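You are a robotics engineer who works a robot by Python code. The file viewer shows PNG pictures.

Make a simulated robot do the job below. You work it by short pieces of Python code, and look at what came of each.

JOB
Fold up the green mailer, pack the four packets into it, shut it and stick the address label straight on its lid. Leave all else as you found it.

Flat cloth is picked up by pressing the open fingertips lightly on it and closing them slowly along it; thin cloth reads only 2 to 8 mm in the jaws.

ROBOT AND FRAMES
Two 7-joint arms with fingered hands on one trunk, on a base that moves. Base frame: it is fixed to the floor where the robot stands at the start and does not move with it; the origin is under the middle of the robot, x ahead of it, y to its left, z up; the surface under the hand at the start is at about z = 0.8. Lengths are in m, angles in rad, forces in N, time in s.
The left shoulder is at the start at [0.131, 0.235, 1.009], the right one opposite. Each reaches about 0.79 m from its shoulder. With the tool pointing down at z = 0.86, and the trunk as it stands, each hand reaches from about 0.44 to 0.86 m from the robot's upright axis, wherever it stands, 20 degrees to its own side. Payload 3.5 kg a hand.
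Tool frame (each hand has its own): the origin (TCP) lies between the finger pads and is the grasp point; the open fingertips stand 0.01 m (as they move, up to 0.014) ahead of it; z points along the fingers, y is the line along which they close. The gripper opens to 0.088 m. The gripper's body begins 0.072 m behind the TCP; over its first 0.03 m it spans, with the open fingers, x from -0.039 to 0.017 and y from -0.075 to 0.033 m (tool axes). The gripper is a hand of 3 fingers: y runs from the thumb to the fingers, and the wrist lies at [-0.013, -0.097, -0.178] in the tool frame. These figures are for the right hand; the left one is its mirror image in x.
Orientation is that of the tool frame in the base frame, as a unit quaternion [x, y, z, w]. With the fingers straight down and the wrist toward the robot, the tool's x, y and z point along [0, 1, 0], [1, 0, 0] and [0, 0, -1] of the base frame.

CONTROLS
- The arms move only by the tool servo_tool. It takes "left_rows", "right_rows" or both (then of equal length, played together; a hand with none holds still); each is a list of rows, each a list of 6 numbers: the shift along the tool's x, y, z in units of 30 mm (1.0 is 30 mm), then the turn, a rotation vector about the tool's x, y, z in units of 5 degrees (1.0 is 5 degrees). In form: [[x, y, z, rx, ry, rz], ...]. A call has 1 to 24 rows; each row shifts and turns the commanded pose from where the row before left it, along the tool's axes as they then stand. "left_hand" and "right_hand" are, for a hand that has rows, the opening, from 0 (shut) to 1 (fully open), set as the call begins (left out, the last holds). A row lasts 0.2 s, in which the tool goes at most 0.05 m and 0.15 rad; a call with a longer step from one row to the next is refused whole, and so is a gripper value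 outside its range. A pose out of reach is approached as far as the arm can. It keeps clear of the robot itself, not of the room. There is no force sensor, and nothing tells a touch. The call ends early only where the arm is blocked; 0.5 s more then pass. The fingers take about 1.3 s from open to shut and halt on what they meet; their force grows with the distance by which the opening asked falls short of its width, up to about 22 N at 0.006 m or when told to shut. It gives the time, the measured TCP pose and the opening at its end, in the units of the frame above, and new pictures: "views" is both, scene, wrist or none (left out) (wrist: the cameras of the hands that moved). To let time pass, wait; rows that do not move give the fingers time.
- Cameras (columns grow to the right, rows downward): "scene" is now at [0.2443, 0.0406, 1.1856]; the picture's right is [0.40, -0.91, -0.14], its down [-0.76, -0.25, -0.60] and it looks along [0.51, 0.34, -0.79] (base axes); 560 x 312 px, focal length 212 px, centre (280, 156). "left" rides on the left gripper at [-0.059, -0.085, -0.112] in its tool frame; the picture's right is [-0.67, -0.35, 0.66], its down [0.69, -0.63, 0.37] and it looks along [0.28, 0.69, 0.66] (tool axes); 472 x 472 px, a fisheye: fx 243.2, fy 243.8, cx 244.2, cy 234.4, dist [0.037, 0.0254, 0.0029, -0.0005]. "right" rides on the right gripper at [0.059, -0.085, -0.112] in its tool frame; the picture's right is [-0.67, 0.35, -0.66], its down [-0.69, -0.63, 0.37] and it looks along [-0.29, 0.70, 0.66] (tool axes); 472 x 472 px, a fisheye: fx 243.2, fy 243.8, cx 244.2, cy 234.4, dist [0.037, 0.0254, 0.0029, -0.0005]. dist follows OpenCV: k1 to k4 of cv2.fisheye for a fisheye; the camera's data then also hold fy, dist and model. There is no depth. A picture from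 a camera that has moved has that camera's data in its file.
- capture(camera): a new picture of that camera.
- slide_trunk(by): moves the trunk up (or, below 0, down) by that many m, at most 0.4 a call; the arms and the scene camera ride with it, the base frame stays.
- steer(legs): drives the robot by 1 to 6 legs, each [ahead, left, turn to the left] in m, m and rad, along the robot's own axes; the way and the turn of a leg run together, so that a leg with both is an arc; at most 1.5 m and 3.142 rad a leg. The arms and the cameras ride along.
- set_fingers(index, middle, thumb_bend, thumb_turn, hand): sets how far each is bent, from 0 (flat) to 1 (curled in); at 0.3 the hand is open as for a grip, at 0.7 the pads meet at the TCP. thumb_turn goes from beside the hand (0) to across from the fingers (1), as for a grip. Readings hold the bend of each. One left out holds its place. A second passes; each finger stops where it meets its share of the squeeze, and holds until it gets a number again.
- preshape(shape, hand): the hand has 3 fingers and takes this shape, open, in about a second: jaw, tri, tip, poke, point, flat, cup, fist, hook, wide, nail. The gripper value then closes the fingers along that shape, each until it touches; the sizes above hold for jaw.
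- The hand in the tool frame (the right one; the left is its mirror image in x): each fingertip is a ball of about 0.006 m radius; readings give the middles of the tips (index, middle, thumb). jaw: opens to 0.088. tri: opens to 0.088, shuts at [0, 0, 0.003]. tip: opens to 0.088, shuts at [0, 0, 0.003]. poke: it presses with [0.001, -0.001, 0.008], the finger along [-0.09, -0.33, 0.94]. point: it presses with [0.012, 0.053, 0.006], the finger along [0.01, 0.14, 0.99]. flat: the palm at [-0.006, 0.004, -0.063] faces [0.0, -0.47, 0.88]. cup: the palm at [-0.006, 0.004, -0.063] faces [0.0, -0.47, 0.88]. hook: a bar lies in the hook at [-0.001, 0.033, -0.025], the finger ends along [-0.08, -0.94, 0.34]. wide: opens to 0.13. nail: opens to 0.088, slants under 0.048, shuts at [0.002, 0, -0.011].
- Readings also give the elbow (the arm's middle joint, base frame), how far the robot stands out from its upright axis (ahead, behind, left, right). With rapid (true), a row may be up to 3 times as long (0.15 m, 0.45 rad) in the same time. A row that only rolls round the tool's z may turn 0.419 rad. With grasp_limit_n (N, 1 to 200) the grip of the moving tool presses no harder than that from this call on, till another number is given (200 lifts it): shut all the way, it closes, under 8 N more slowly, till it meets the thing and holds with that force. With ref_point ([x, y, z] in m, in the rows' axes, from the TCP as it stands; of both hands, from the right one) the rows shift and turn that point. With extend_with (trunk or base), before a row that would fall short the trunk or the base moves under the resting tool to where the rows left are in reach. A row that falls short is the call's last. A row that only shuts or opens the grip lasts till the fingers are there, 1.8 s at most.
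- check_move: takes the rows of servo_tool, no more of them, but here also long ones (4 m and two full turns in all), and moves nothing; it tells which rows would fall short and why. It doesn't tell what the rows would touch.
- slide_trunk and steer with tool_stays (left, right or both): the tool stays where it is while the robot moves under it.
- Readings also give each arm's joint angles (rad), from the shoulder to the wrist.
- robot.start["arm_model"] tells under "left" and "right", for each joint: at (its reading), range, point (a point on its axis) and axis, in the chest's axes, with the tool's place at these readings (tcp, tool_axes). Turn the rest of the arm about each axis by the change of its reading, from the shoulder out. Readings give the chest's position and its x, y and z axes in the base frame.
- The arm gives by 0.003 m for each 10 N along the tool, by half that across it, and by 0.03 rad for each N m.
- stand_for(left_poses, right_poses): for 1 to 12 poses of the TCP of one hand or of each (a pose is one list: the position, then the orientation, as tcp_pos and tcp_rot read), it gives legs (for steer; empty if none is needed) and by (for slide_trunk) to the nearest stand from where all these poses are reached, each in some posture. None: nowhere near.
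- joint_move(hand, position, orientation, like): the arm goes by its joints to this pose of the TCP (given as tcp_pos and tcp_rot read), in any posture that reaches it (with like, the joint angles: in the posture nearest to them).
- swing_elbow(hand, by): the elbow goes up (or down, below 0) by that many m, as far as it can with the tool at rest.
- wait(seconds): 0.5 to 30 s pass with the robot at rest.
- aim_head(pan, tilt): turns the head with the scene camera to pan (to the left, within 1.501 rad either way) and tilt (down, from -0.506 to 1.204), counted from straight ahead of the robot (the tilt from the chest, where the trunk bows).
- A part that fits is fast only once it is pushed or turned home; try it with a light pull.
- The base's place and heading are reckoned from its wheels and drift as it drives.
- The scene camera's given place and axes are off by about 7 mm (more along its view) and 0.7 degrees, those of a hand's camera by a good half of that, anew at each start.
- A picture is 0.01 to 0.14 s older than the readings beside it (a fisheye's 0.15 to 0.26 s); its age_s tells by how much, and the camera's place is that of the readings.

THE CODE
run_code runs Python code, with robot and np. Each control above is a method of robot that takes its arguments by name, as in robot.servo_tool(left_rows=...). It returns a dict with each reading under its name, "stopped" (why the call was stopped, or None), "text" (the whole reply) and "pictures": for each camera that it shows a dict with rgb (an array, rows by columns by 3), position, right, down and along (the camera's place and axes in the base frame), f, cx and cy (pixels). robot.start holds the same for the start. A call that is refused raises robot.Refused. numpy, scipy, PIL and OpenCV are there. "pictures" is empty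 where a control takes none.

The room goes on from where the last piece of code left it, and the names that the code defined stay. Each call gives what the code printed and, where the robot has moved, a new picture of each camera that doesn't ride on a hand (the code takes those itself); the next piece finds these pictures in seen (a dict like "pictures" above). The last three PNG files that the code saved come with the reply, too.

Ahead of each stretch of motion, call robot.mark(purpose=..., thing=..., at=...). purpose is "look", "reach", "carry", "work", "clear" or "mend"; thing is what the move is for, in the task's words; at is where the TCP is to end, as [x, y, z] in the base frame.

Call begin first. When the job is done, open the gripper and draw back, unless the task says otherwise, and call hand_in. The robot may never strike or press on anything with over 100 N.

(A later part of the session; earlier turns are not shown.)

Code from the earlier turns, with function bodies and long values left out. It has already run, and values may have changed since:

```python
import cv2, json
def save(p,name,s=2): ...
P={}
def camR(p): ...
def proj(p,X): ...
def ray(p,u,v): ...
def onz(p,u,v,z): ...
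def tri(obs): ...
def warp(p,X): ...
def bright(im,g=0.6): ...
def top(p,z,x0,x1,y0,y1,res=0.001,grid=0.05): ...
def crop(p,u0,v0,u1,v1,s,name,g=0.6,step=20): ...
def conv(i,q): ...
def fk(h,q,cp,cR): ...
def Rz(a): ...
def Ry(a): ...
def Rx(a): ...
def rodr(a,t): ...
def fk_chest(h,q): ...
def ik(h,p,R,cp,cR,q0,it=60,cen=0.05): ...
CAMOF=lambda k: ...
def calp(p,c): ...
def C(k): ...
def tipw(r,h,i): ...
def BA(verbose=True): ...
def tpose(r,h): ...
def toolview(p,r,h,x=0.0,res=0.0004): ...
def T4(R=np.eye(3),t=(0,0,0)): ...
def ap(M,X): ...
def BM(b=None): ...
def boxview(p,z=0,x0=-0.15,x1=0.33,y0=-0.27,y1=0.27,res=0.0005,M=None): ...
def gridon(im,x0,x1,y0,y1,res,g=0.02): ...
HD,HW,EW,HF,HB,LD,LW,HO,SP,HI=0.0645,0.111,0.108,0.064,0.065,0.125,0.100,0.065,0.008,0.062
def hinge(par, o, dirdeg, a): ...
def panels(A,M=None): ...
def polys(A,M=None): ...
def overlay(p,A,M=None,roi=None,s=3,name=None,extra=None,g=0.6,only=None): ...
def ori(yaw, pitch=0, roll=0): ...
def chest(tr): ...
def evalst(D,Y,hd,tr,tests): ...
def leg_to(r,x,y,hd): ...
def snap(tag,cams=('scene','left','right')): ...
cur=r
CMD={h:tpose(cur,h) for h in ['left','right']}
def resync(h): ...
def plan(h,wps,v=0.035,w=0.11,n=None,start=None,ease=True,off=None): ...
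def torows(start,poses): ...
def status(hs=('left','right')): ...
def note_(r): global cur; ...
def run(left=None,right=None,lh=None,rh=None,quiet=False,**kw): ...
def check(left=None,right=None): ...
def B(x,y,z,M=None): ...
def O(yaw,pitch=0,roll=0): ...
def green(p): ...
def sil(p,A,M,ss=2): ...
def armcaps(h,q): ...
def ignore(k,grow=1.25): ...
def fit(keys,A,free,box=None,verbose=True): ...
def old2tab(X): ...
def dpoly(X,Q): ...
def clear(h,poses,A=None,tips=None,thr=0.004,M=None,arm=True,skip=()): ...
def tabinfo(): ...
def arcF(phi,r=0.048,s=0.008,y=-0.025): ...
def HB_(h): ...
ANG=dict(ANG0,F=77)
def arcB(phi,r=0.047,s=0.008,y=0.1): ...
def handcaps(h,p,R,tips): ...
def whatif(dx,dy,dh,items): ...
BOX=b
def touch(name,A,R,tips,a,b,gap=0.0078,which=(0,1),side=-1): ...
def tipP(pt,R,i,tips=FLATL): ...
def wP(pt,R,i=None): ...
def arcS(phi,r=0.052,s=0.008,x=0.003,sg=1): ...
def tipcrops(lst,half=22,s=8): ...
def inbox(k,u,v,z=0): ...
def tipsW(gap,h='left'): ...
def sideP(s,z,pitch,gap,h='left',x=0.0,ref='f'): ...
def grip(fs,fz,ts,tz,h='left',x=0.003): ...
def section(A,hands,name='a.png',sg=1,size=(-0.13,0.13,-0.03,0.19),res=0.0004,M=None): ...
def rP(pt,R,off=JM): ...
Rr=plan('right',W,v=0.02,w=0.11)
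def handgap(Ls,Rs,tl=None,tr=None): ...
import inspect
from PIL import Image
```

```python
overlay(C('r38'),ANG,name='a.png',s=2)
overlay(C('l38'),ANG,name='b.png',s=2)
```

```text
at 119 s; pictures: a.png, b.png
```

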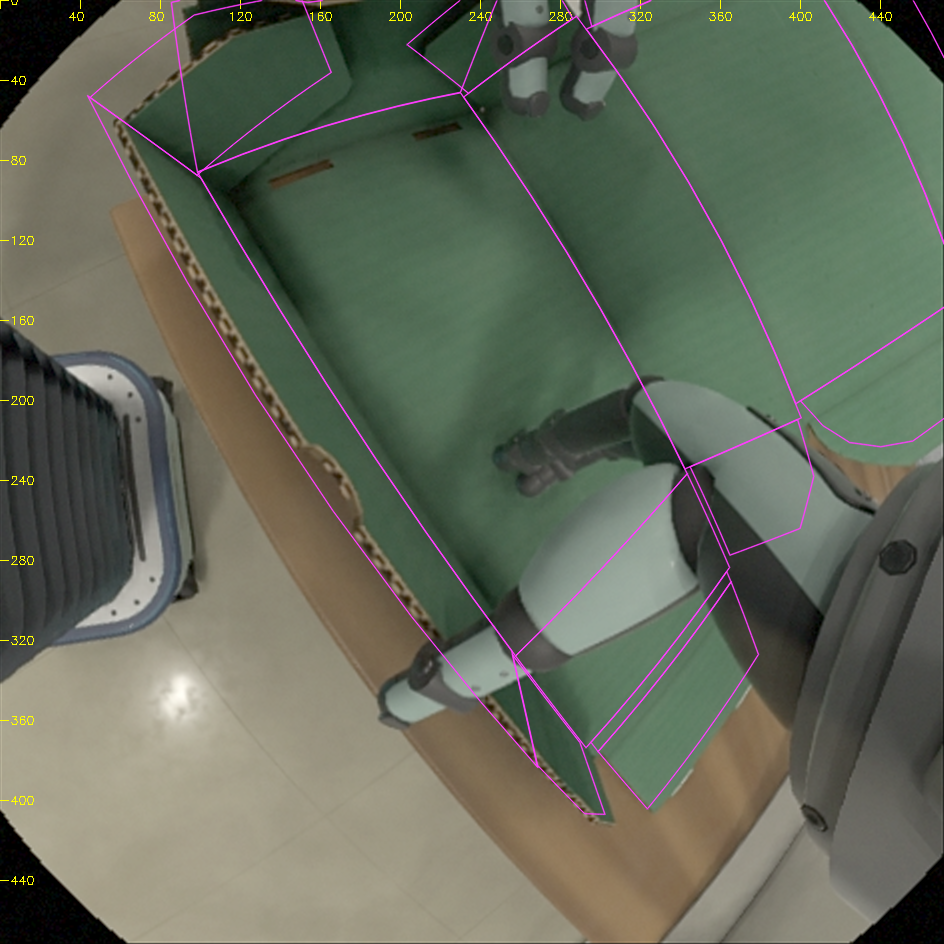

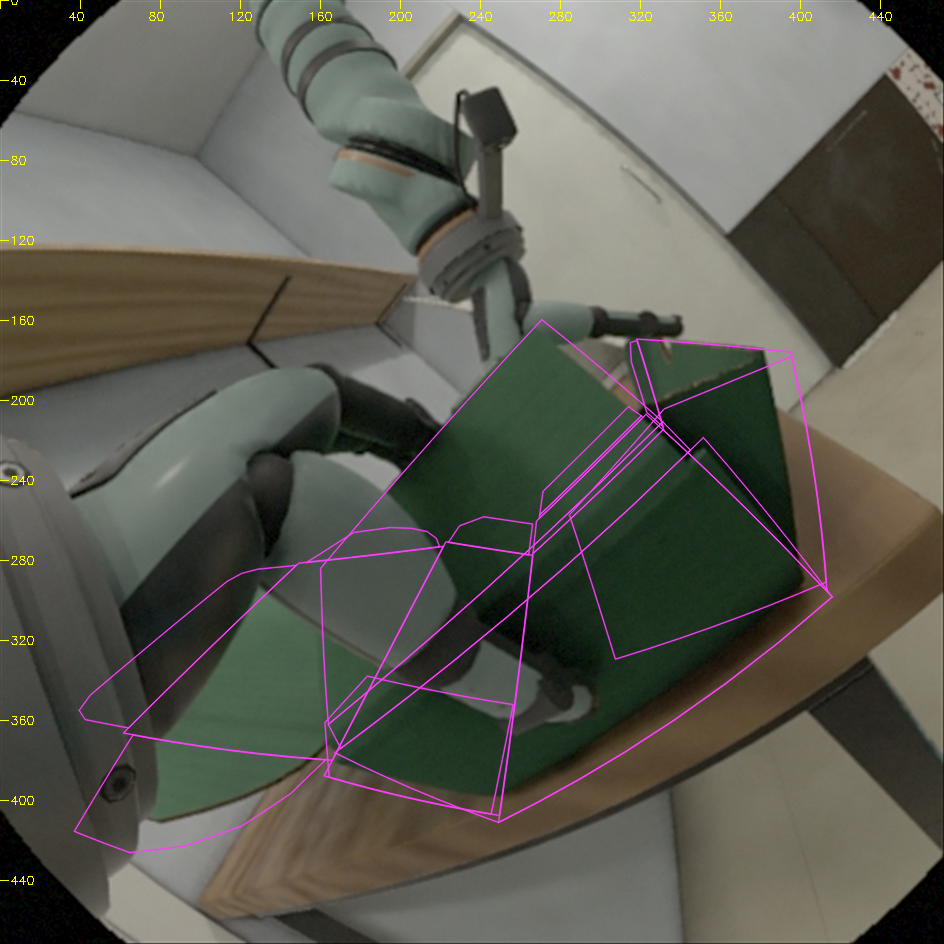

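```python
from scipy.optimize import least_squares
def fitpts(obs,A,free,box=None,verbose=True):
    """obs: (key,panel,(a,b[,c]),(u,v))"""
    box=dict(box or BOX); A=dict(A)
    get=lambda f:box[f] if f in box else A[f]
    sc=np.array([0.001 if f in('x','y','z') else 1.0 for f in free])
    x0=np.array([get(f) for f in free],float)
    def put(x):
        for f,v in zip(free,x0+x*sc): (box if f in box else A)[f]=float(v)
    Cs={k:C(k) for k in set(o[0] for o in obs)}
    def res(x):
        put(x); F,_=panels(A,BM(box))
        return np.concatenate([proj(Cs[k],ap(F[n],tuple(ab)+(0,)*(3-len(ab))))-np.array(uv) for k,n,ab,uv in obs]+[x*0.01])
    s=least_squares(res,np.zeros(len(free)),loss='soft_l1'); put(s.x)
    if verbose: print({f:round(get(f),4 if f in('x','y','z') else 1) for f in free},'res',np.round(np.linalg.norm(s.fun[:-len(free)].reshape(-1,2),axis=1),1))
    return box,A
obs=[('r38','base',(-0.034,0.1043),(150.5,87)),('r38','base',(0.034,0.1043),(219,65.5)),
     ('r38','F',(0.064,-0.108),(59.5,62.5)),('r38','iR',(0.062,-0.059),(326.5,406)),
     ('l38','base',(-0.0645,0.111,-0.001),(401,290)),('l38','base',(0.0645,0.111,-0.001),(248,398)),
     ('l38','F',(0.064,-0.108),(382,175)),('l38','oL',(0.065,0.0645),(352.5,226)),('l38','oL',(0.065,-0.0645),(169,382)),('l38','iL',(0.062,0.059),(266,164))]
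F_,_=panels(ANG,BM())
for k,n,ab,uv in obs: print(k,n,ab,np.round(proj(C(k),ap(F_[n],tuple(ab)+(0,)*(3-len(ab)))),0),uv)
```

```text
r38 base (-0.034, 0.1043) [139.  78.] (150.5, 87)
r38 base (0.034, 0.1043) [208.  57.] (219, 65.5)
r38 F (0.064, -0.108) [44. 48.] (59.5, 62.5)
r38 iR (0.062, -0.059) [323. 404.] (326.5, 406)
l38 base (-0.0645, 0.111, -0.001) [417. 299.] (401, 290)
l38 base (0.0645, 0.111, -0.001) [250. 412.] (248, 398)
l38 F (0.064, -0.108) [395. 176.] (382, 175)
l38 oL (0.065, 0.0645) [351. 219.] (352.5, 226)
l38 oL (0.065, -0.0645) [167. 376.] (169, 382)
l38 iL (0.062, 0.059) [271. 160.] (266, 164)
at 119 s; pictures: none, as the robot has not moved
```

```python
b_,A_=fitpts(obs,ANG,['x','y','h','F','oL','iL'])
b2,A2=fit(['s38','l38','r38'],A_,['B','lid'],box=b_)
print(ap(np.linalg.inv(BM()),np.array([b_['x'],b_['y'],b_['z']])))
BOXold=dict(BOX); BOX.update(b_); ANG.update(A2)
status()
overlay(C('r38'),ANG,name='a.png',s=2)
overlay(C('s38'),ANG,name='b.png',s=5,roi=(190,60,390,230))
section(ANG,[('left',*tpose('left'),cur['left_fingertips'])] if False else [],name='c.png') if False else None
```

```text
{'x': 0.2976, 'y': 0.445, 'h': 16.8, 'F': 61.8, 'oL': 66.7, 'iL': 32.7} res [1.5 1.1 2.6 3.4 2.2 1.8 3.8 4.8 0.9 0.8]
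{'B': 61.1, 'lid': -26.5} sens [3.07 1.51]
[ 0.00356235 -0.01251938  0.        ]
left tcp(box) [-4.5 95.5 62.2] err mm [-2.2  0.2  1.6] deg [ 0.  -0.1  0.1] w 0.089 bend [0.38, 0.3, 0.38, 0.98] 
   tips(box) [[-9.4, 61.7, 83.8], [4.6, 54.2, 89.2], [-4.2, 132.7, 32.2]]
right tcp(box) [-68.6 -45.1  28.4] err mm [ 0.5 -0.3  4.9] deg [-0.1 -0.8  0.5] w 0.0848 bend [0.32, 0.34, 0.3, 0.97] 
   tips(box) [[-29.0, -31.6, 6.6], [-27.6, -46.0, 6.1], [-113.6, -54.1, 47.9]]
at 119 s; pictures: a.png, b.png
```

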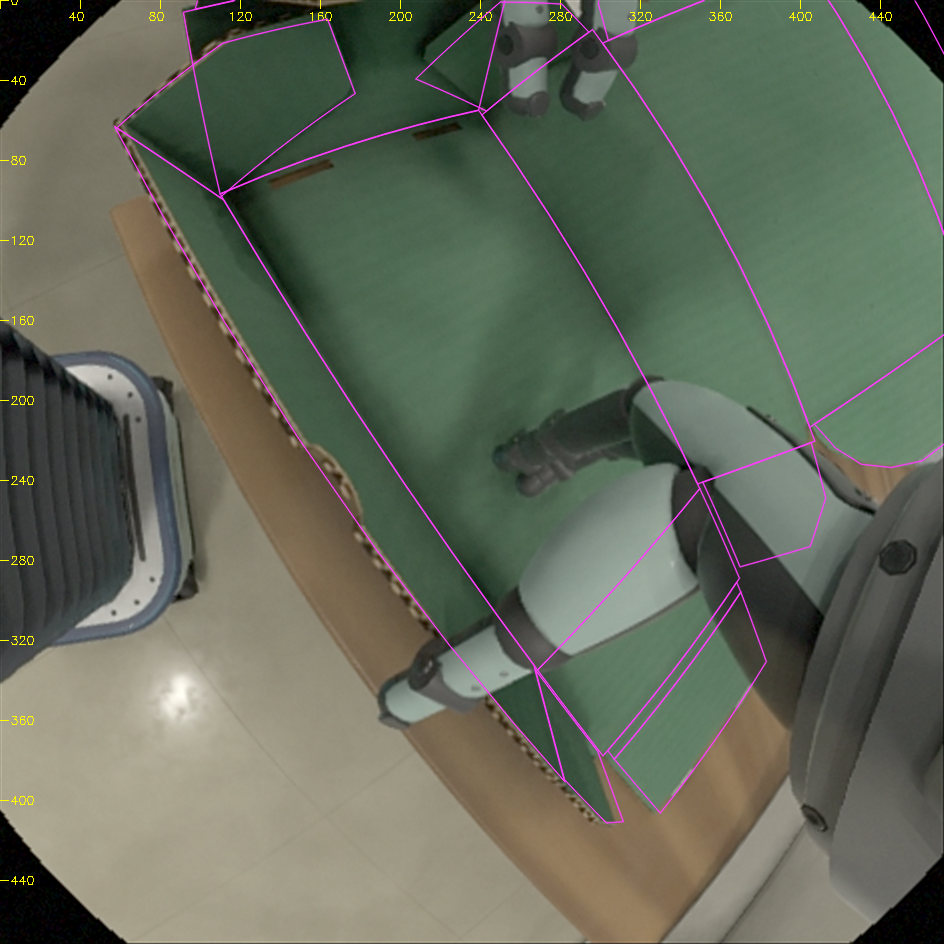

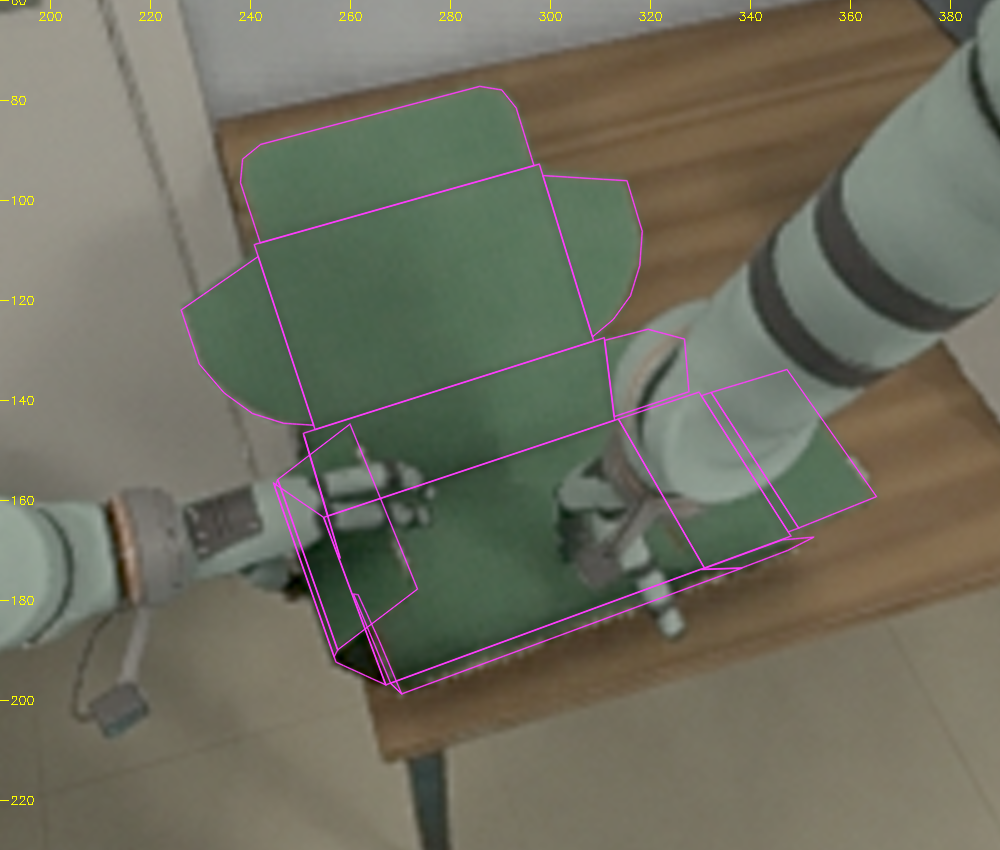

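```python
obs2=obs+[('r38','eBL',(0.06,-0.003),(213,27)),('r38','eFL',(0.06,0.003),(175.5,42)),('r38','B',(0.065,-0.1),(405,212.5))]
b_,A_=fitpts(obs2,ANG,['F','B','eFL','oL','iL'])
ANG.update(A_)
b2,A2=fit(['s38','l38','r38'],ANG,['lid']); ANG.update(A2)
section(ANG,[('left',*tpose(cur,'left'),cur['left_fingertips'])],name='a.png')
print(cur['left_fingertips'])
```

```text
{'F': 61.7, 'B': 55.7, 'eFL': 82.4, 'oL': 66.7, 'iL': 32.7} res [1.5 1.1 2.7 3.4 2.2 1.8 3.7 4.8 0.9 0.8 7.3 1.6 2.2]
{'lid': -14.7} sens [1.35]
[[-0.0048, 0.04, 0.0038], [0.0092, 0.0492, 0.0042], [0.0002, -0.0477, 0.0008]]
at 119 s; pictures: a.png
```

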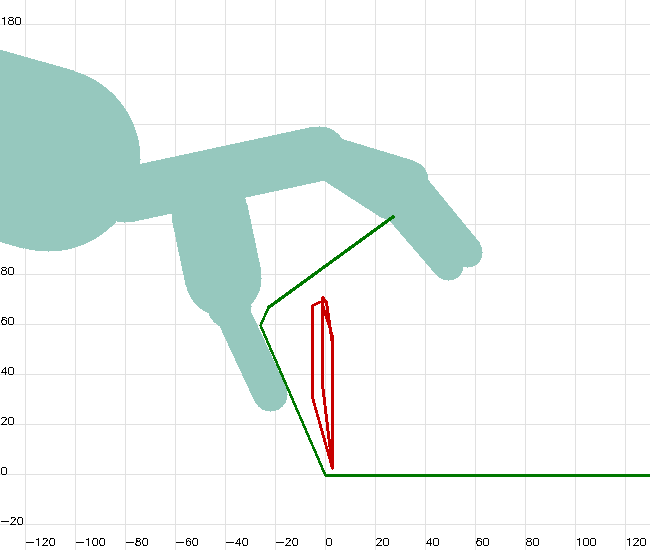

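```python
from scipy.optimize import minimize
def caps2(s,z,pitch,gap,gt=None):
    """2D capsules (s,z) of the hand; (s,z)=TCP"""
    T=np.array(tipsW(gap,'right'))
    if gt is not None: T[2]=np.array(tipsW(gt,'right'))[2]
    cs=handcaps('right',np.zeros(3),np.eye(3),T); a=np.radians(pitch)
    ey=np.array([np.cos(a),np.sin(a)]); ez=np.array([np.sin(a),-np.cos(a)])
    f=lambda X:np.array([s,z])+X[1]*ey+X[2]*ez
    cs=[c for c in cs if c[3] not in('cam','wrist','f0','tip0')]
    return np.array([f(c[0]) for c in cs]),np.array([f(c[1]) for c in cs]),np.array([c[2] for c in cs])+0.001,[c[3] for c in cs]
def chain(q):
    a=np.cumsum(q[2:5]); d=np.c_[-np.cos(a),np.sin(a)]*np.array([[0.065],[0.008],[0.062]])
    return np.vstack([[q[0],q[1]],np.array([q[0],q[1]])+np.cumsum(d,0)])
def segseg(Pn,Aa,Bb):
    """closest points of chain segments and capsule axes (no crossing assumed): candidates"""
    out=[]
    D=Bb-Aa; L2=(D**2).sum(1)
    for i in range(4):
        t=np.clip(((Pn[i]-Aa)*D).sum(1)/L2,0,1); out.append((np.full(len(Aa),min(i,2)),np.full(len(Aa),0. if i<3 else 1.),t))
    for i in range(3):
        d=Pn[i+1]-Pn[i]
        for t_,E in((0.,Aa),(1.,Bb)):
            u=np.clip((E-Pn[i])@d/(d@d),0,1); out.append((np.full(len(Aa),i),u,np.full(len(Aa),t_)))
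    I=np.concatenate([o[0] for o in out]); U=np.concatenate([o[1] for o in out]); T=np.concatenate([o[2] for o in out]); J=np.tile(np.arange(len(Aa)),len(out))
    return I,U,T,J
def sim(path,q0,mu=0.3,k=(0.075,0.2,0.2),mut=0.4,hold=False,th0=(50,18,14),n=12,show=None,verb=True):
    q=np.array(q0,float); k=np.array(k); thp=np.radians(th0); band=k*np.radians(6); sc=np.array([1e-3,1e-3,.02,.02,.02]); KC=1500.
    path=np.array(path,float); prev=caps2(*path[0]); log=[]; frames=[]
    pt=lambda Pn,I,U:Pn[I]+(Pn[I+1]-Pn[I])*U[:,None]
    for seg in range(len(path)):
        for w in (np.linspace(0,1,n+1)[1:] if seg else [1,1,1,1]):
            hp=path[max(seg-1,0)]*(1-w)+path[seg]*w; Aa,Bb,rr,nm=caps2(*hp); qo=q.copy(); Po=chain(qo)
            def cont(q,Aa,Bb):
                Pn=chain(q); I,U,T,J=segseg(Pn,Aa,Bb); d=pt(Pn,I,U)-(Aa[J]+(Bb-Aa)[J]*T[:,None]); dist=np.linalg.norm(d,axis=1)
                return Pn,I,U,T,J,d/dist[:,None],np.maximum(rr[J]-dist,0)
            _,I0,U0,T0,J0,n0,pen0=cont(qo,prev[0],prev[1]); m=pen0>0
            I0,U0,T0,J0,n0,N0=I0[m],U0[m],T0[m],J0[m],n0[m],pen0[m]*KC
            dh=(Aa[J0]+(Bb-Aa)[J0]*T0[:,None])-(prev[0][J0]+(prev[1]-prev[0])[J0]*T0[:,None]); t0=np.c_[-n0[:,1],n0[:,0]]
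            Nt=max(-qo[1],0)*2e4+0.4; Nf=max(0.001-Po[3,1],0)*3e3
            def E(x):
                q=qo+x*sc; Pn,I,U,T,J,nn,pen=cont(q,Aa,Bb)
                e=0.5*KC*(pen**2).sum()+0.5*(k*(q[2:]-thp)**2).sum()+(band*np.sqrt((q[2:]-qo[2:])**2+1e-6)).sum()
                e+=0.5*2e4*min(q[1],0)**2+0.3*q[1]+(50 if hold else mut*Nt)*np.sqrt((q[0]-qo[0])**2+1e-9)+(1e4*q[1]**2 if hold else 0)
                e+=0.5*3e3*min(Pn[3,1]-q[1]-0.001,0)**2+0.5*3e3*min(Pn[3,0]-q[0]-0.005,0)**2*(Pn[3,1]<0.05)
                if len(I0): e+=(mu*N0*np.sqrt((((pt(Pn,I0,U0)-pt(Po,I0,U0))-dh)*t0).sum(1)**2+1e-9)).sum()
                return e*1e3+0.002*(x**2).sum()
            x=minimize(E,np.zeros(5),method='BFGS',options=dict(gtol=1e-3,maxiter=80)).x; q=qo+x*sc; prev=(Aa,Bb); thp=np.maximum(thp,0.46*q[2:])
        Pn,I,U,T,J,nn,pen=cont(q,Aa,Bb); Fc={}
        for j,p_,t_ in zip(J,pen,T):
            if p_>0: Fc[nm[j]]=(round(Fc.get(nm[j],(0,))[0]+p_*KC,1),round(float(t_),2))
        if verb: print(np.round(hp*[1e3,1e3,1,1e3,1e3][:len(hp)],0),'xb %.1f zb %.1f o %.0f abs %.0f edge'%(q[0]*1e3,q[1]*1e3,np.degrees(q[2]),np.degrees(q[2:].sum())),np.round(Pn[3]*1e3),{a:(float(b[0]),b[1]) for a,b in Fc.items()})
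        frames.append((Aa,Bb,rr,Pn))
    if show:
        ims=[]
        for Aa,Bb,rr,Pn in frames:
            im=np.full((380,340,3),255,np.uint8); f=lambda X:(int((X[0]+0.08)/0.0005),int((0.17-X[1])/0.0005))
            for a,b,r_ in zip(Aa,Bb,rr): cv2.line(im,f(a),f(b),(150,200,190),int(2*(r_-0.001)/0.0005))
            cv2.polylines(im,[np.array([f((0.09,Pn[0,1]))]+[f(X) for X in Pn])],False,(0,110,0),3); cv2.line(im,f((Pn[0,0]+0.003,0.002)),f((Pn[0,0]+0.003,0.064)),(200,0,0),2); ims.append(im)
        while len(ims)%4: ims.append(ims[0]*0+255)
        Image.fromarray(np.vstack([np.hstack(ims[i:i+4]) for i in range(0,len(ims),4)])).save(show)
    return q
p,R=tpose(cur,'left'); pb=ap(np.linalg.inv(BM()),p); h0=(HW-pb[1],pb[2],38,0.085); print(h0)
import time; t=time.time()
q0=sim([h0],[0,0,*np.radians([66.7,42,36])],show='a.png'); print(time.time()-t)
```

```text
(np.float64(0.015452644969806098), np.float64(0.06220000000000003), 38, 0.085)
[15. 62. 38. 85.] xb 0.3 zb -0.1 o 66 abs 128 edge [ 13. 116.] {'tip2': (0.3, 0.3), 'f1': (1.3, 0.48)}
0.31110596656799316
at 119 s; pictures: a.png
```

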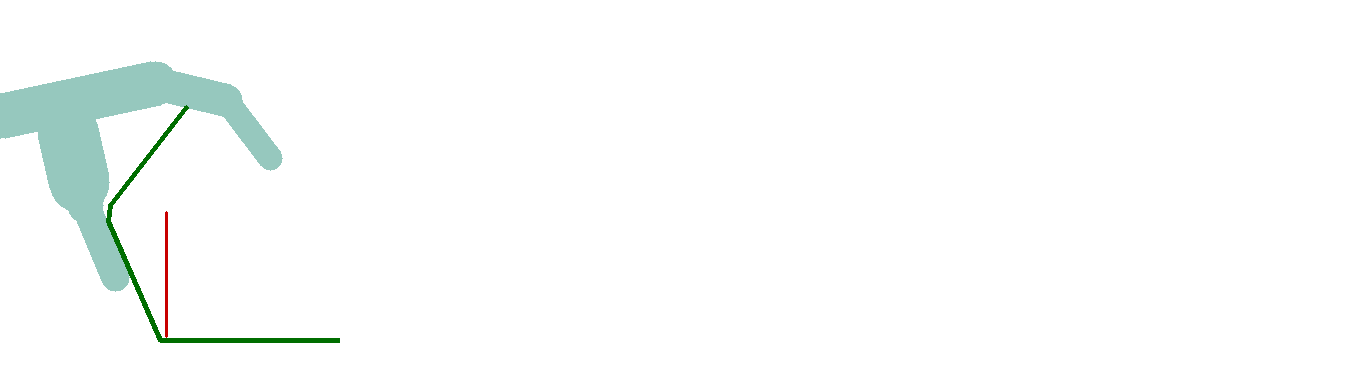

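```python
def rect(key,h,p,R,x,tips=None,res=0.00025,yr=(-0.08,0.09),zr=(-0.11,0.05),g=0.5):
    c=C(key); ys=np.arange(*yr,res); zs=np.arange(*zr,res); Y,Z=np.meshgrid(ys,zs)
    X=p+np.stack([np.full(Y.size,x),Y.ravel(),Z.ravel()],1)@R.T
    uv=proj(c,X).astype(np.float32); im=cv2.remap(c['rgb'],uv[:,0].reshape(Y.shape),uv[:,1].reshape(Y.shape),cv2.INTER_CUBIC)
    im=(255*(im/255.)**g).astype(np.uint8).copy(); f=lambda X:(int((X[1]-yr[0])/res),int((X[2]-zr[0])/res))
    if tips is not None:
        for a,b,r_,n in handcaps(h,np.zeros(3),np.eye(3),tips):
            if n not in('cam','wrist'): cv2.line(im,f(a),f(b),(255,60,255),1); cv2.circle(im,f(b),int(r_/res),(255,255,0),1)
    for v in np.arange(-0.1,0.1,0.02):
        cv2.putText(im,'%d'%round(v*1e3),f((0,v,zr[0]+0.004)),0,0.35,(255,0,0),1); cv2.putText(im,'%d'%round(v*1e3),f((0,yr[0],v)),0,0.35,(255,0,0),1)
    return im
a=rect('r38','right',*tpose(cur,'right'),0.007,cur['right_fingertips']); b=rect('l38','left',*tpose(cur,'left'),-0.005,cur['left_fingertips'])
Image.fromarray(np.hstack([a,b])).save('a.png')
crop(C('r37'),300,10,420,180,6,'b.png',g=0.55)
crop(C('r38'),220,0,350,80,7,'c.png',g=0.55);
```

```text
at 119 s; pictures: a.png, b.png, c.png
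```

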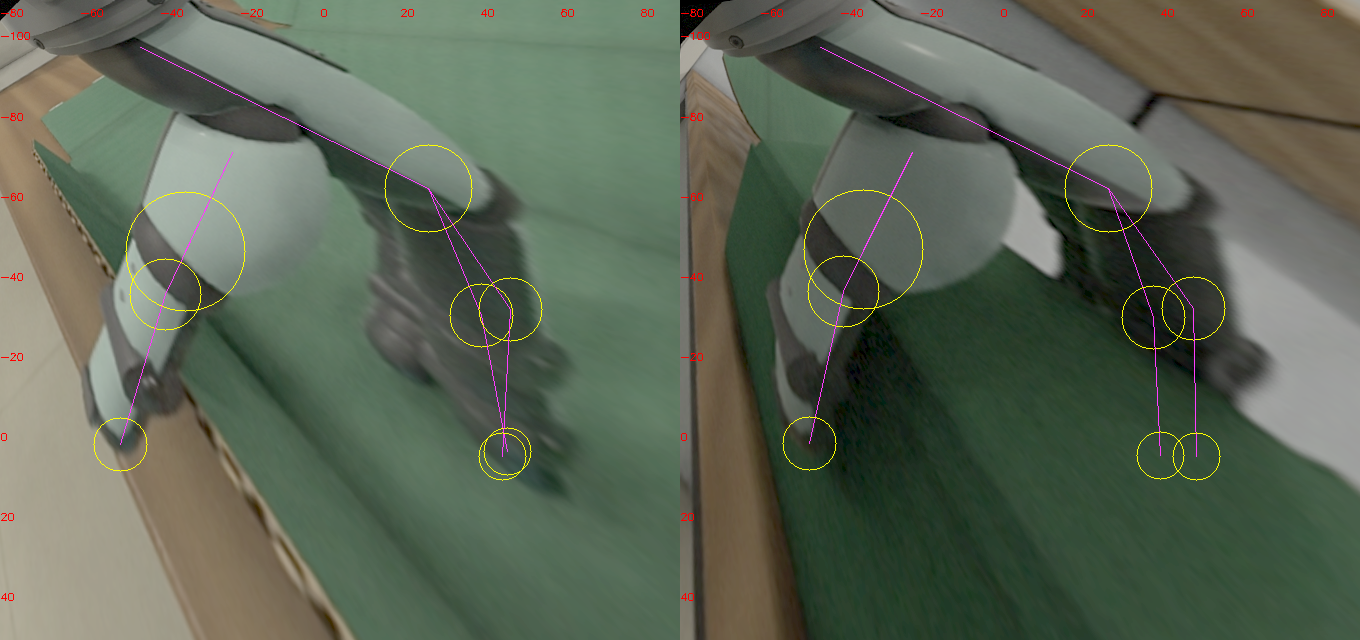

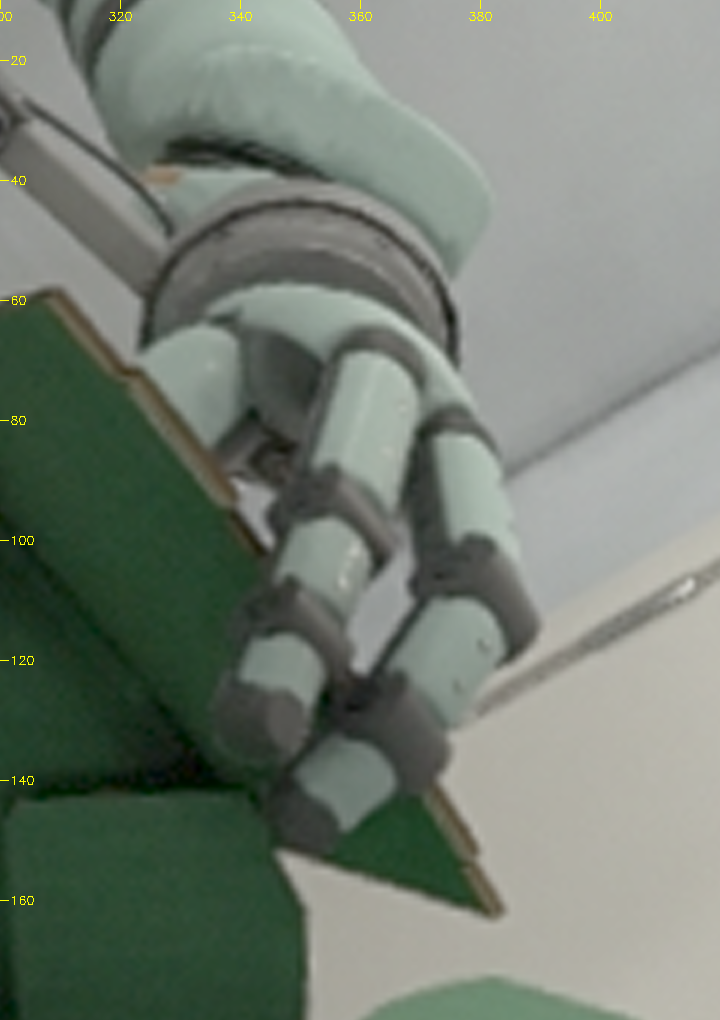

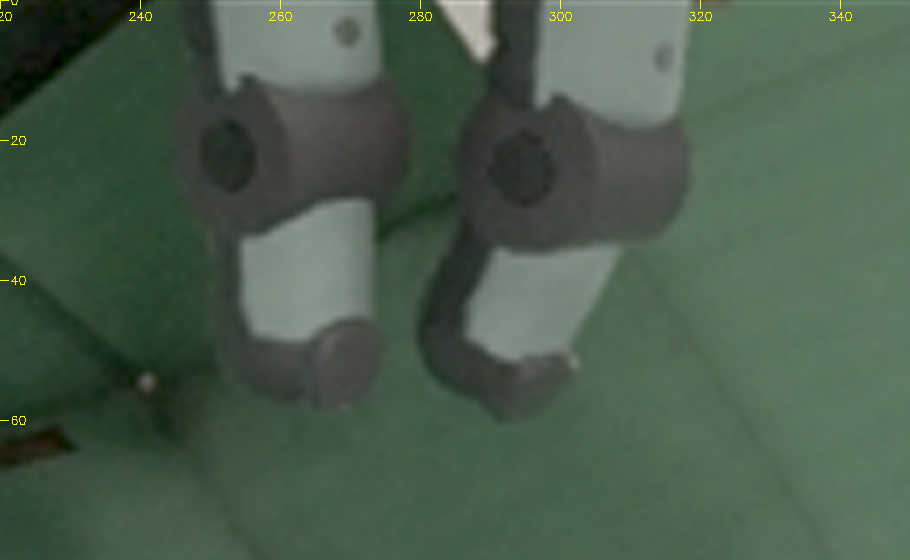

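```python
def caps2(s,z,pitch,gap,gt=None):
    T=np.array(tipsW(gap,'right'))
    if gt is not None: T[2]=np.array(tipsW(gt,'right'))[2]
    cs=handcaps('right',np.zeros(3),np.eye(3),T); a=np.radians(pitch)
    ey=np.array([np.cos(a),np.sin(a)]); ez=np.array([np.sin(a),-np.cos(a)])
    f=lambda X:np.array([s,z])+X[1]*ey+X[2]*ez
    k=np.array([0,0.027,-0.063]); cs=[c for c in cs if c[3] in('tbase','tip2')]+[(np.array([0,-0.045,-0.098]),k,0.011,'palm'),(k,T[0],0.0068,'fin')]
    return np.array([f(c[0]) for c in cs]),np.array([f(c[1]) for c in cs]),np.array([c[2] for c in cs])+0.001,[c[3] for c in cs]
h0=(0.0155,0.0622,38,0.074,0.083)
q0=sim([h0],[0,0,*np.radians([66.7,42,36])])
def hp(sE,zE,pitch,gf,gt,u=0.029):
    """hand pose with the finger point u from the tip at (sE,zE)"""
    T=np.array(tipsW(gf,'right'))[0][1:]; d=T-np.array([0.027,-0.063]); d/=np.linalg.norm(d); c=T-d*u+0.0078*np.array([-d[1],d[0]])
    a=np.radians(pitch); ey=np.array([np.cos(a),np.sin(a)]); ez=np.array([np.sin(a),-np.cos(a)]); t=np.array([sE,zE])-c[0]*ey-c[1]*ez
    return (t[0],t[1],pitch,gf,gt)
pa=[h0,hp(0.048,0.099,26,0.074,0.083),hp(0.060,0.087,18,0.074,0.083),hp(0.067,0.068,10,0.074,0.083),hp(0.066,0.052,5,0.074,0.08),hp(0.062,0.040,2,0.07,0.07),
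    (0.027,0.013,3,0.055,0.055),(0.02,0.015,2,0.04,0.04),(0.012,0.017,1,0.025,0.025),(0.004,0.02,0,0.01,0.01)]
for mu in (0.3,0.6):
    print('mu',mu); sim(pa,q0,mu=mu,show='a.png' if mu==0.3 else 'b.png')
```

```text
[16. 62. 38. 74. 83.] xb 3.0 zb -0.1 o 63 abs 145 edge [ 26. 101.] {'tip2': (4.4, 1.0), 'fin': (5.4, 0.57)}
mu 0.3
[16. 62. 38. 74. 83.] xb 3.0 zb -0.1 o 63 abs 145 edge [ 26. 101.] {'tip2': (4.4, 1.0), 'fin': (5.3, 0.57)}
[33. 66. 26. 74. 83.] xb 7.8 zb -0.0 o 76 abs 152 edge [ 50. 100.] {'tip2': (3.1, 1.0), 'fin': (3.2, 0.59)}
[40. 56. 18. 74. 83.] xb 7.9 zb -0.2 o 82 abs 165 edge [63. 87.] {'tip2': (3.3, 1.0), 'fin': (4.2, 0.59)}
[43. 40. 10. 74. 83.] xb 7.9 zb -0.7 o 88 abs 183 edge [73. 67.] {'tbase': (13.8, 1.0), 'tip2': (0.7, 0.12), 'fin': (7.8, 0.62)}
[40. 26.  5. 74. 80.] xb 7.7 zb -0.1 o 98 abs 214 edge [75. 33.] {'tbase': (3.3, 1.0), 'fin': (3.6, 0.87)}
[35. 16.  2. 70. 70.] xb -1.7 zb -0.1 o 108 abs 226 edge [69. 19.] {'tbase': (1.6, 1.0), 'fin': (2.4, 0.89), 'tip2': (0.2, 1.0)}
[27. 13.  3. 55. 55.] xb -1.9 zb -0.1 o 102 abs 235 edge [54. 15.] {'tbase': (2.2, 1.0), 'fin': (3.6, 1.0), 'tip2': (2.0, 1.0)}
[20. 15.  2. 40. 40.] xb -0.8 zb 1.7 o 97 abs 247 edge [39. 11.] {'tbase': (1.6, 1.0), 'fin': (3.4, 1.0), 'tip2': (1.9, 1.0)}
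[12. 17.  1. 25. 25.] xb -1.2 zb 0.3 o 93 abs 255 edge [26.  6.] {'tbase': (0.8, 1.0), 'fin': (3.0, 1.0), 'tip2': (2.2, 1.0)}
[ 4. 20.  0. 10. 10.] xb -1.2 zb 4.5 o 88 abs 265 edge [10.  8.] {'tbase': (0.9, 1.0), 'tip2': (2.8, 1.0), 'fin': (3.5, 1.0)}
mu 0.6
[16. 62. 38. 74. 83.] xb 3.0 zb -0.1 o 63 abs 145 edge [ 26. 101.] {'tip2': (4.4, 1.0), 'fin': (5.3, 0.57)}
[33. 66. 26. 74. 83.] xb 5.5 zb 7.3 o 76 abs 158 edge [ 51. 101.] {'tip2': (5.1, 1.0), 'fin': (5.4, 0.59)}
[40. 56. 18. 74. 83.] xb 5.8 zb 2.3 o 84 abs 167 edge [64. 88.] {'tip2': (4.7, 1.0), 'fin': (5.0, 0.59)}
[43. 40. 10. 74. 83.] xb 6.0 zb -1.1 o 89 abs 182 edge [72. 68.] {'tbase': (17.7, 1.0), 'tip2': (2.1, 0.13), 'fin': (7.2, 0.6)}
[40. 26.  5. 74. 80.] xb 6.0 zb -0.1 o 100 abs 165 edge [82. 85.] {'tbase': (0.3, 1.0), 'palm': (1.3, 1.0)}
[35. 16.  2. 70. 70.] xb 5.8 zb -0.2 o 102 abs 179 edge [87. 69.] {'tbase': (0.7, 0.7), 'palm': (2.1, 1.0)}
[27. 13.  3. 55. 55.] xb 5.4 zb -0.2 o 96 abs 184 edge [80. 65.] {'tbase': (0.9, 0.58), 'palm': (2.9, 1.0)}
[20. 15.  2. 40. 40.] xb 5.0 zb -0.1 o 92 abs 182 edge [75. 68.] {'tbase': (0.8, 0.7), 'palm': (3.0, 1.0)}
[12. 17.  1. 25. 25.] xb 4.7 zb -0.2 o 87 abs 180 edge [69. 71.] {'tbase': (0.8, 1.0), 'palm': (3.2, 1.0)}
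[ 4. 20.  0. 10. 10.] xb 4.5 zb -0.1 o 83 abs 176 edge [64. 75.] {'tbase': (0.9, 1.0), 'palm': (2.5, 1.0)}
at 119 s; pictures: a.png, b.png
```

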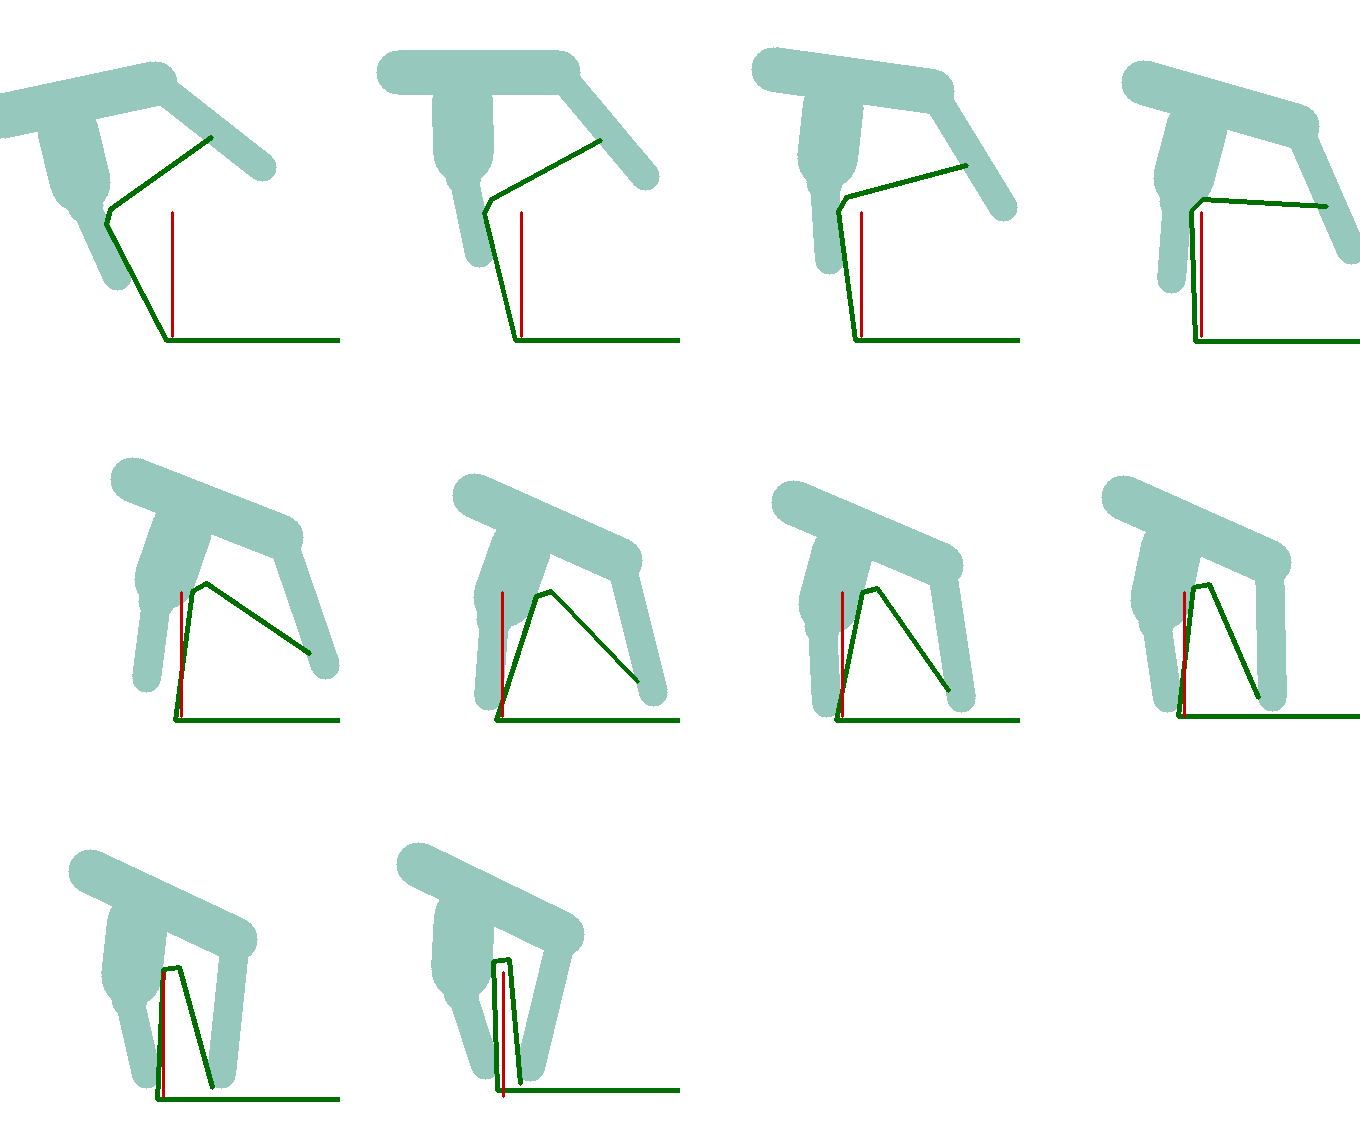

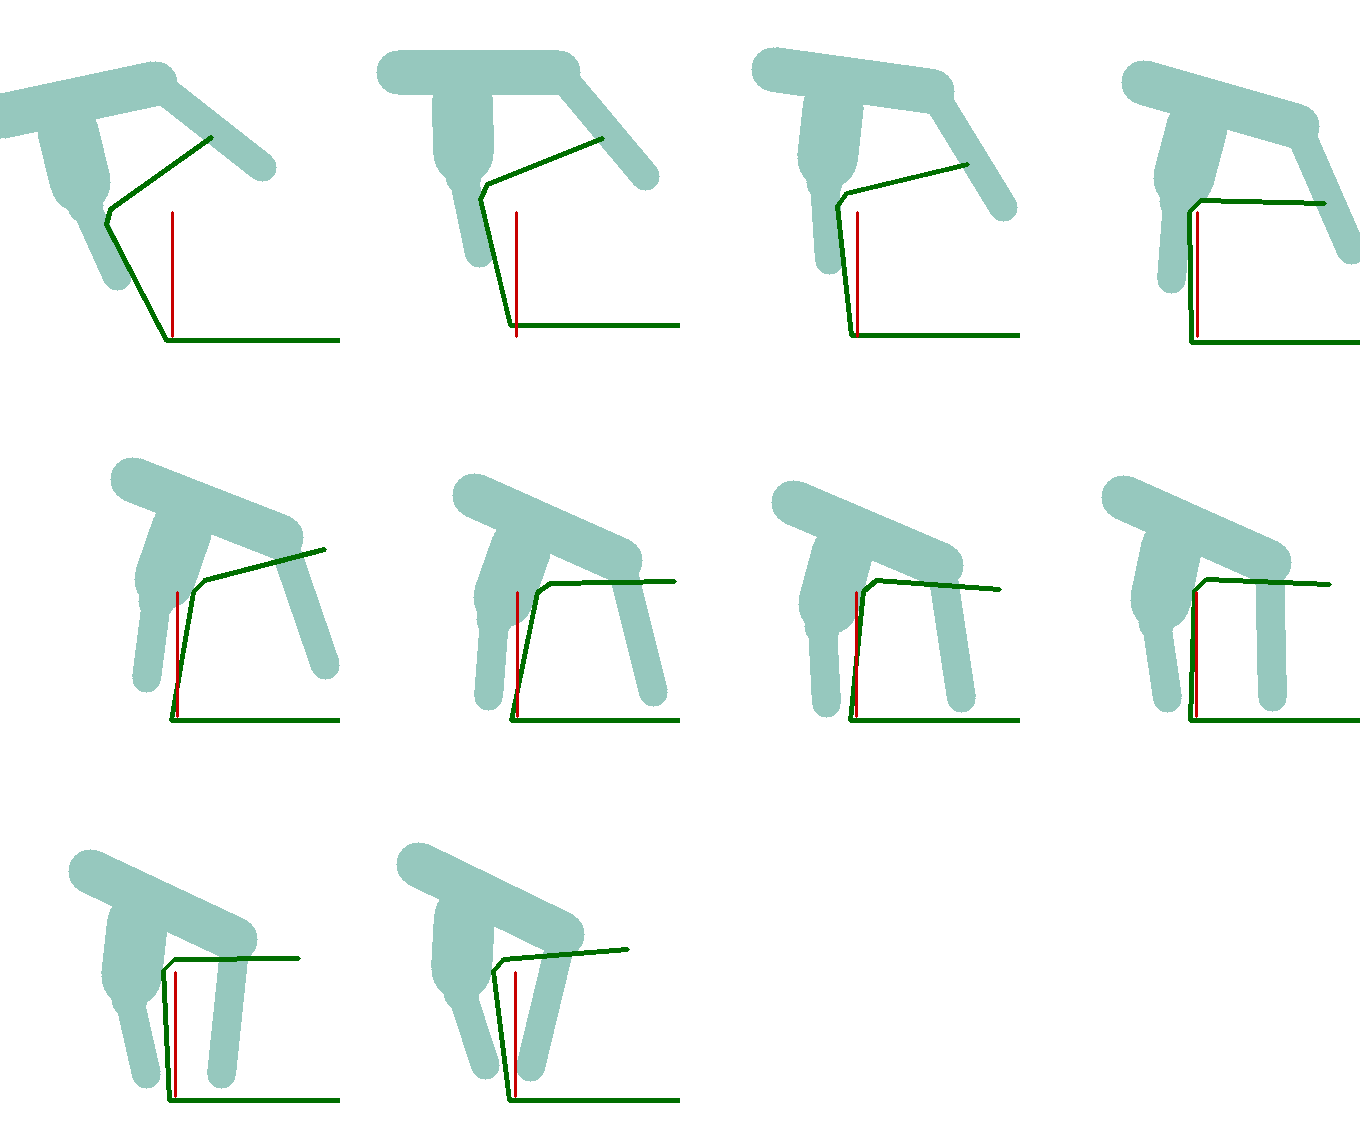

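```python
src=inspect.getsource(sim).replace("KC=1500.","KC=3000.").replace("                if len(I0):","                e+=0.5*stop*max(q[2]-1.62,0)**2\n                if len(I0):").replace("show=None,verb=True","show=None,verb=True,stop=3.0")
exec(src)
def ht(sT,zT,pitch,gf,gt=None):
    """hand pose with the thumb tip centre at (sT,zT)"""
    gt=gf if gt is None else gt; c=np.array(tipsW(gt,'right'))[2][1:]; a=np.radians(pitch); ey=np.array([np.cos(a),np.sin(a)]); ez=np.array([np.sin(a),-np.cos(a)]); t=np.array([sT,zT])-c[0]*ey-c[1]*ez
    return (t[0],t[1],pitch,gf,gt)
q0=sim([h0],[0,0,*np.radians([66.7,42,36])])
pb=[h0,ht(-0.012,0.034,28,0.078,0.083),ht(-0.009,0.026,22,0.080,0.083),ht(-0.008,0.016,19,0.080,0.080),ht(-0.008,0.010,16,0.072,0.072),ht(-0.008,0.009,12,0.06),ht(-0.008,0.009,9,0.047),ht(-0.008,0.012,6,0.034),ht(-0.008,0.016,3,0.022),ht(-0.008,0.019,0,0.011)]
for mu,k2 in ((0.3,0.2),(0.55,0.2),(0.2,0.35)):
    print('mu',mu,k2); sim(pb,q0,mu=mu,k=(0.075,k2,k2),show={0.3:'a.png',0.55:'b.png',0.2:None}[mu])
```

```text
[16. 62. 38. 74. 83.] xb 13.4 zb -0.1 o 55 abs 141 edge [ 25. 100.] {'tip2': (5.0, 0.47), 'fin': (6.4, 0.57)}
mu 0.3 0.2
[16. 62. 38. 74. 83.] xb 13.4 zb -0.1 o 55 abs 141 edge [ 25. 100.] {'tip2': (5.0, 0.47), 'fin': (6.3, 0.57)}
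[30. 58. 28. 78. 83.] xb 14.3 zb -0.2 o 66 abs 155 edge [47. 93.] {'tip2': (4.8, 0.37), 'fin': (5.5, 0.58)}
[35. 45. 22. 80. 83.] xb 14.6 zb -0.6 o 72 abs 175 edge [61. 73.] {'tbase': (11.7, 1.0), 'fin': (5.5, 0.69)}
[35. 33. 19. 80. 80.] xb 14.6 zb -0.1 o 81 abs 199 edge [69. 49.] {'tbase': (2.7, 1.0), 'fin': (3.3, 0.86)}
[32. 24. 16. 72. 72.] xb 6.6 zb -0.1 o 88 abs 212 edge [63. 36.] {'tbase': (1.7, 0.75), 'fin': (2.6, 0.88)}
[27. 19. 12. 60. 60.] xb -0.7 zb -0.1 o 93 abs 224 edge [55. 25.] {'tbase': (2.6, 1.0), 'fin': (3.1, 0.93)}
[21. 17.  9. 47. 47.] xb -1.1 zb -0.0 o 92 abs 236 edge [44. 16.] {'tbase': (1.8, 0.67), 'fin': (3.4, 1.0), 'tip2': (1.8, 1.0)}
[15. 18.  6. 34. 34.] xb -1.1 zb -0.0 o 91 abs 245 edge [33. 10.] {'tbase': (0.5, 0.79), 'fin': (2.8, 1.0), 'tip2': (2.4, 1.0)}
[ 9. 20.  3. 22. 22.] xb -0.9 zb 3.3 o 89 abs 255 edge [21. 10.] {'tbase': (0.8, 0.82), 'tip2': (2.7, 1.0), 'fin': (3.2, 1.0)}
[ 4. 22.  0. 11. 11.] xb -0.6 zb 6.3 o 88 abs 266 edge [ 9. 10.] {'tbase': (0.8, 0.82), 'tip2': (2.9, 1.0), 'fin': (3.5, 1.0)}
mu 0.55 0.2
[16. 62. 38. 74. 83.] xb 13.4 zb -0.1 o 55 abs 141 edge [ 25. 100.] {'tip2': (5.0, 0.47), 'fin': (6.3, 0.57)}
[30. 58. 28. 78. 83.] xb 15.2 zb -0.3 o 66 abs 155 edge [47. 93.] {'tip2': (4.6, 0.38), 'fin': (5.2, 0.58)}
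[35. 45. 22. 80. 83.] xb 17.8 zb -1.2 o 67 abs 168 edge [57. 78.] {'tbase': (20.3, 1.0), 'tip2': (5.2, 0.18), 'fin': (6.6, 0.59)}
[35. 33. 19. 80. 80.] xb 37.9 zb -0.4 o 49 abs 171 edge [60. 65.] {'tbase': (11.9, 1.0), 'tip2': (2.7, 0.18), 'fin': (9.4, 0.6)}
[32. 24. 16. 72. 72.] xb 44.5 zb -0.3 o 39 abs 174 edge [58. 54.] {'tip2': (5.4, 0.23), 'tbase': (12.0, 1.0), 'fin': (15.0, 0.61)}
[27. 19. 12. 60. 60.] xb 49.5 zb -0.1 o 68 abs 152 edge [84. 97.] {'palm': (2.5, 1.0)}
[21. 17.  9. 47. 47.] xb 49.6 zb -0.2 o 65 abs 156 edge [83. 91.] {'palm': (3.3, 1.0)}
[15. 18.  6. 34. 34.] xb 38.1 zb -0.4 o 72 abs 164 edge [81. 86.] {'fin': (7.4, 1.0), 'palm': (2.6, 1.0)}
[ 9. 20.  3. 22. 22.] xb 21.6 zb -0.0 o 81 abs 171 edge [78. 80.] {'fin': (1.1, 1.0), 'palm': (1.1, 1.0)}
[ 4. 22.  0. 11. 11.] xb 9.4 zb -0.0 o 86 abs 174 edge [72. 78.] {'fin': (1.1, 1.0), 'palm': (1.1, 1.0)}
mu 0.2 0.35
[16. 62. 38. 74. 83.] xb 13.4 zb -0.2 o 55 abs 141 edge [ 25. 100.] {'tip2': (4.6, 0.47), 'fin': (6.9, 0.57)}
[30. 58. 28. 78. 83.] xb 13.5 zb -0.3 o 67 abs 155 edge [47. 94.] {'tip2': (4.6, 0.36), 'fin': (6.8, 0.57)}
[35. 45. 22. 80. 83.] xb 13.6 zb -0.6 o 73 abs 174 edge [61. 75.] {'tbase': (11.8, 1.0), 'fin': (8.7, 0.67)}
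[35. 33. 19. 80. 80.] xb 11.0 zb -0.2 o 84 abs 199 edge [69. 50.] {'tbase': (3.0, 1.0), 'fin': (4.7, 0.85)}
[32. 24. 16. 72. 72.] xb -1.1 zb -0.2 o 95 abs 211 edge [64. 36.] {'tbase': (2.5, 1.0), 'fin': (4.2, 0.89), 'tip2': (0.4, 1.0)}
[27. 19. 12. 60. 60.] xb -1.4 zb -0.1 o 94 abs 223 edge [56. 25.] {'tbase': (3.2, 1.0), 'fin': (5.3, 1.0), 'tip2': (1.8, 1.0)}
[21. 17.  9. 47. 47.] xb -1.8 zb -0.1 o 93 abs 235 edge [44. 16.] {'tbase': (1.9, 1.0), 'fin': (5.6, 1.0), 'tip2': (3.5, 1.0)}
[15. 18.  6. 34. 34.] xb -2.1 zb -0.1 o 92 abs 246 edge [34. 10.] {'fin': (4.9, 1.0), 'tip2': (4.2, 1.0)}
[ 9. 20.  3. 22. 22.] xb -2.0 zb 0.9 o 90 abs 254 edge [23.  8.] {'tbase': (0.5, 1.0), 'tip2': (5.4, 1.0), 'fin': (5.7, 1.0)}
[ 4. 22.  0. 11. 11.] xb -1.8 zb 3.8 o 89 abs 264 edge [11.  8.] {'tbase': (0.8, 1.0), 'tip2': (5.8, 1.0), 'fin': (6.3, 1.0)}
at 119 s; pictures: a.png, b.png
```

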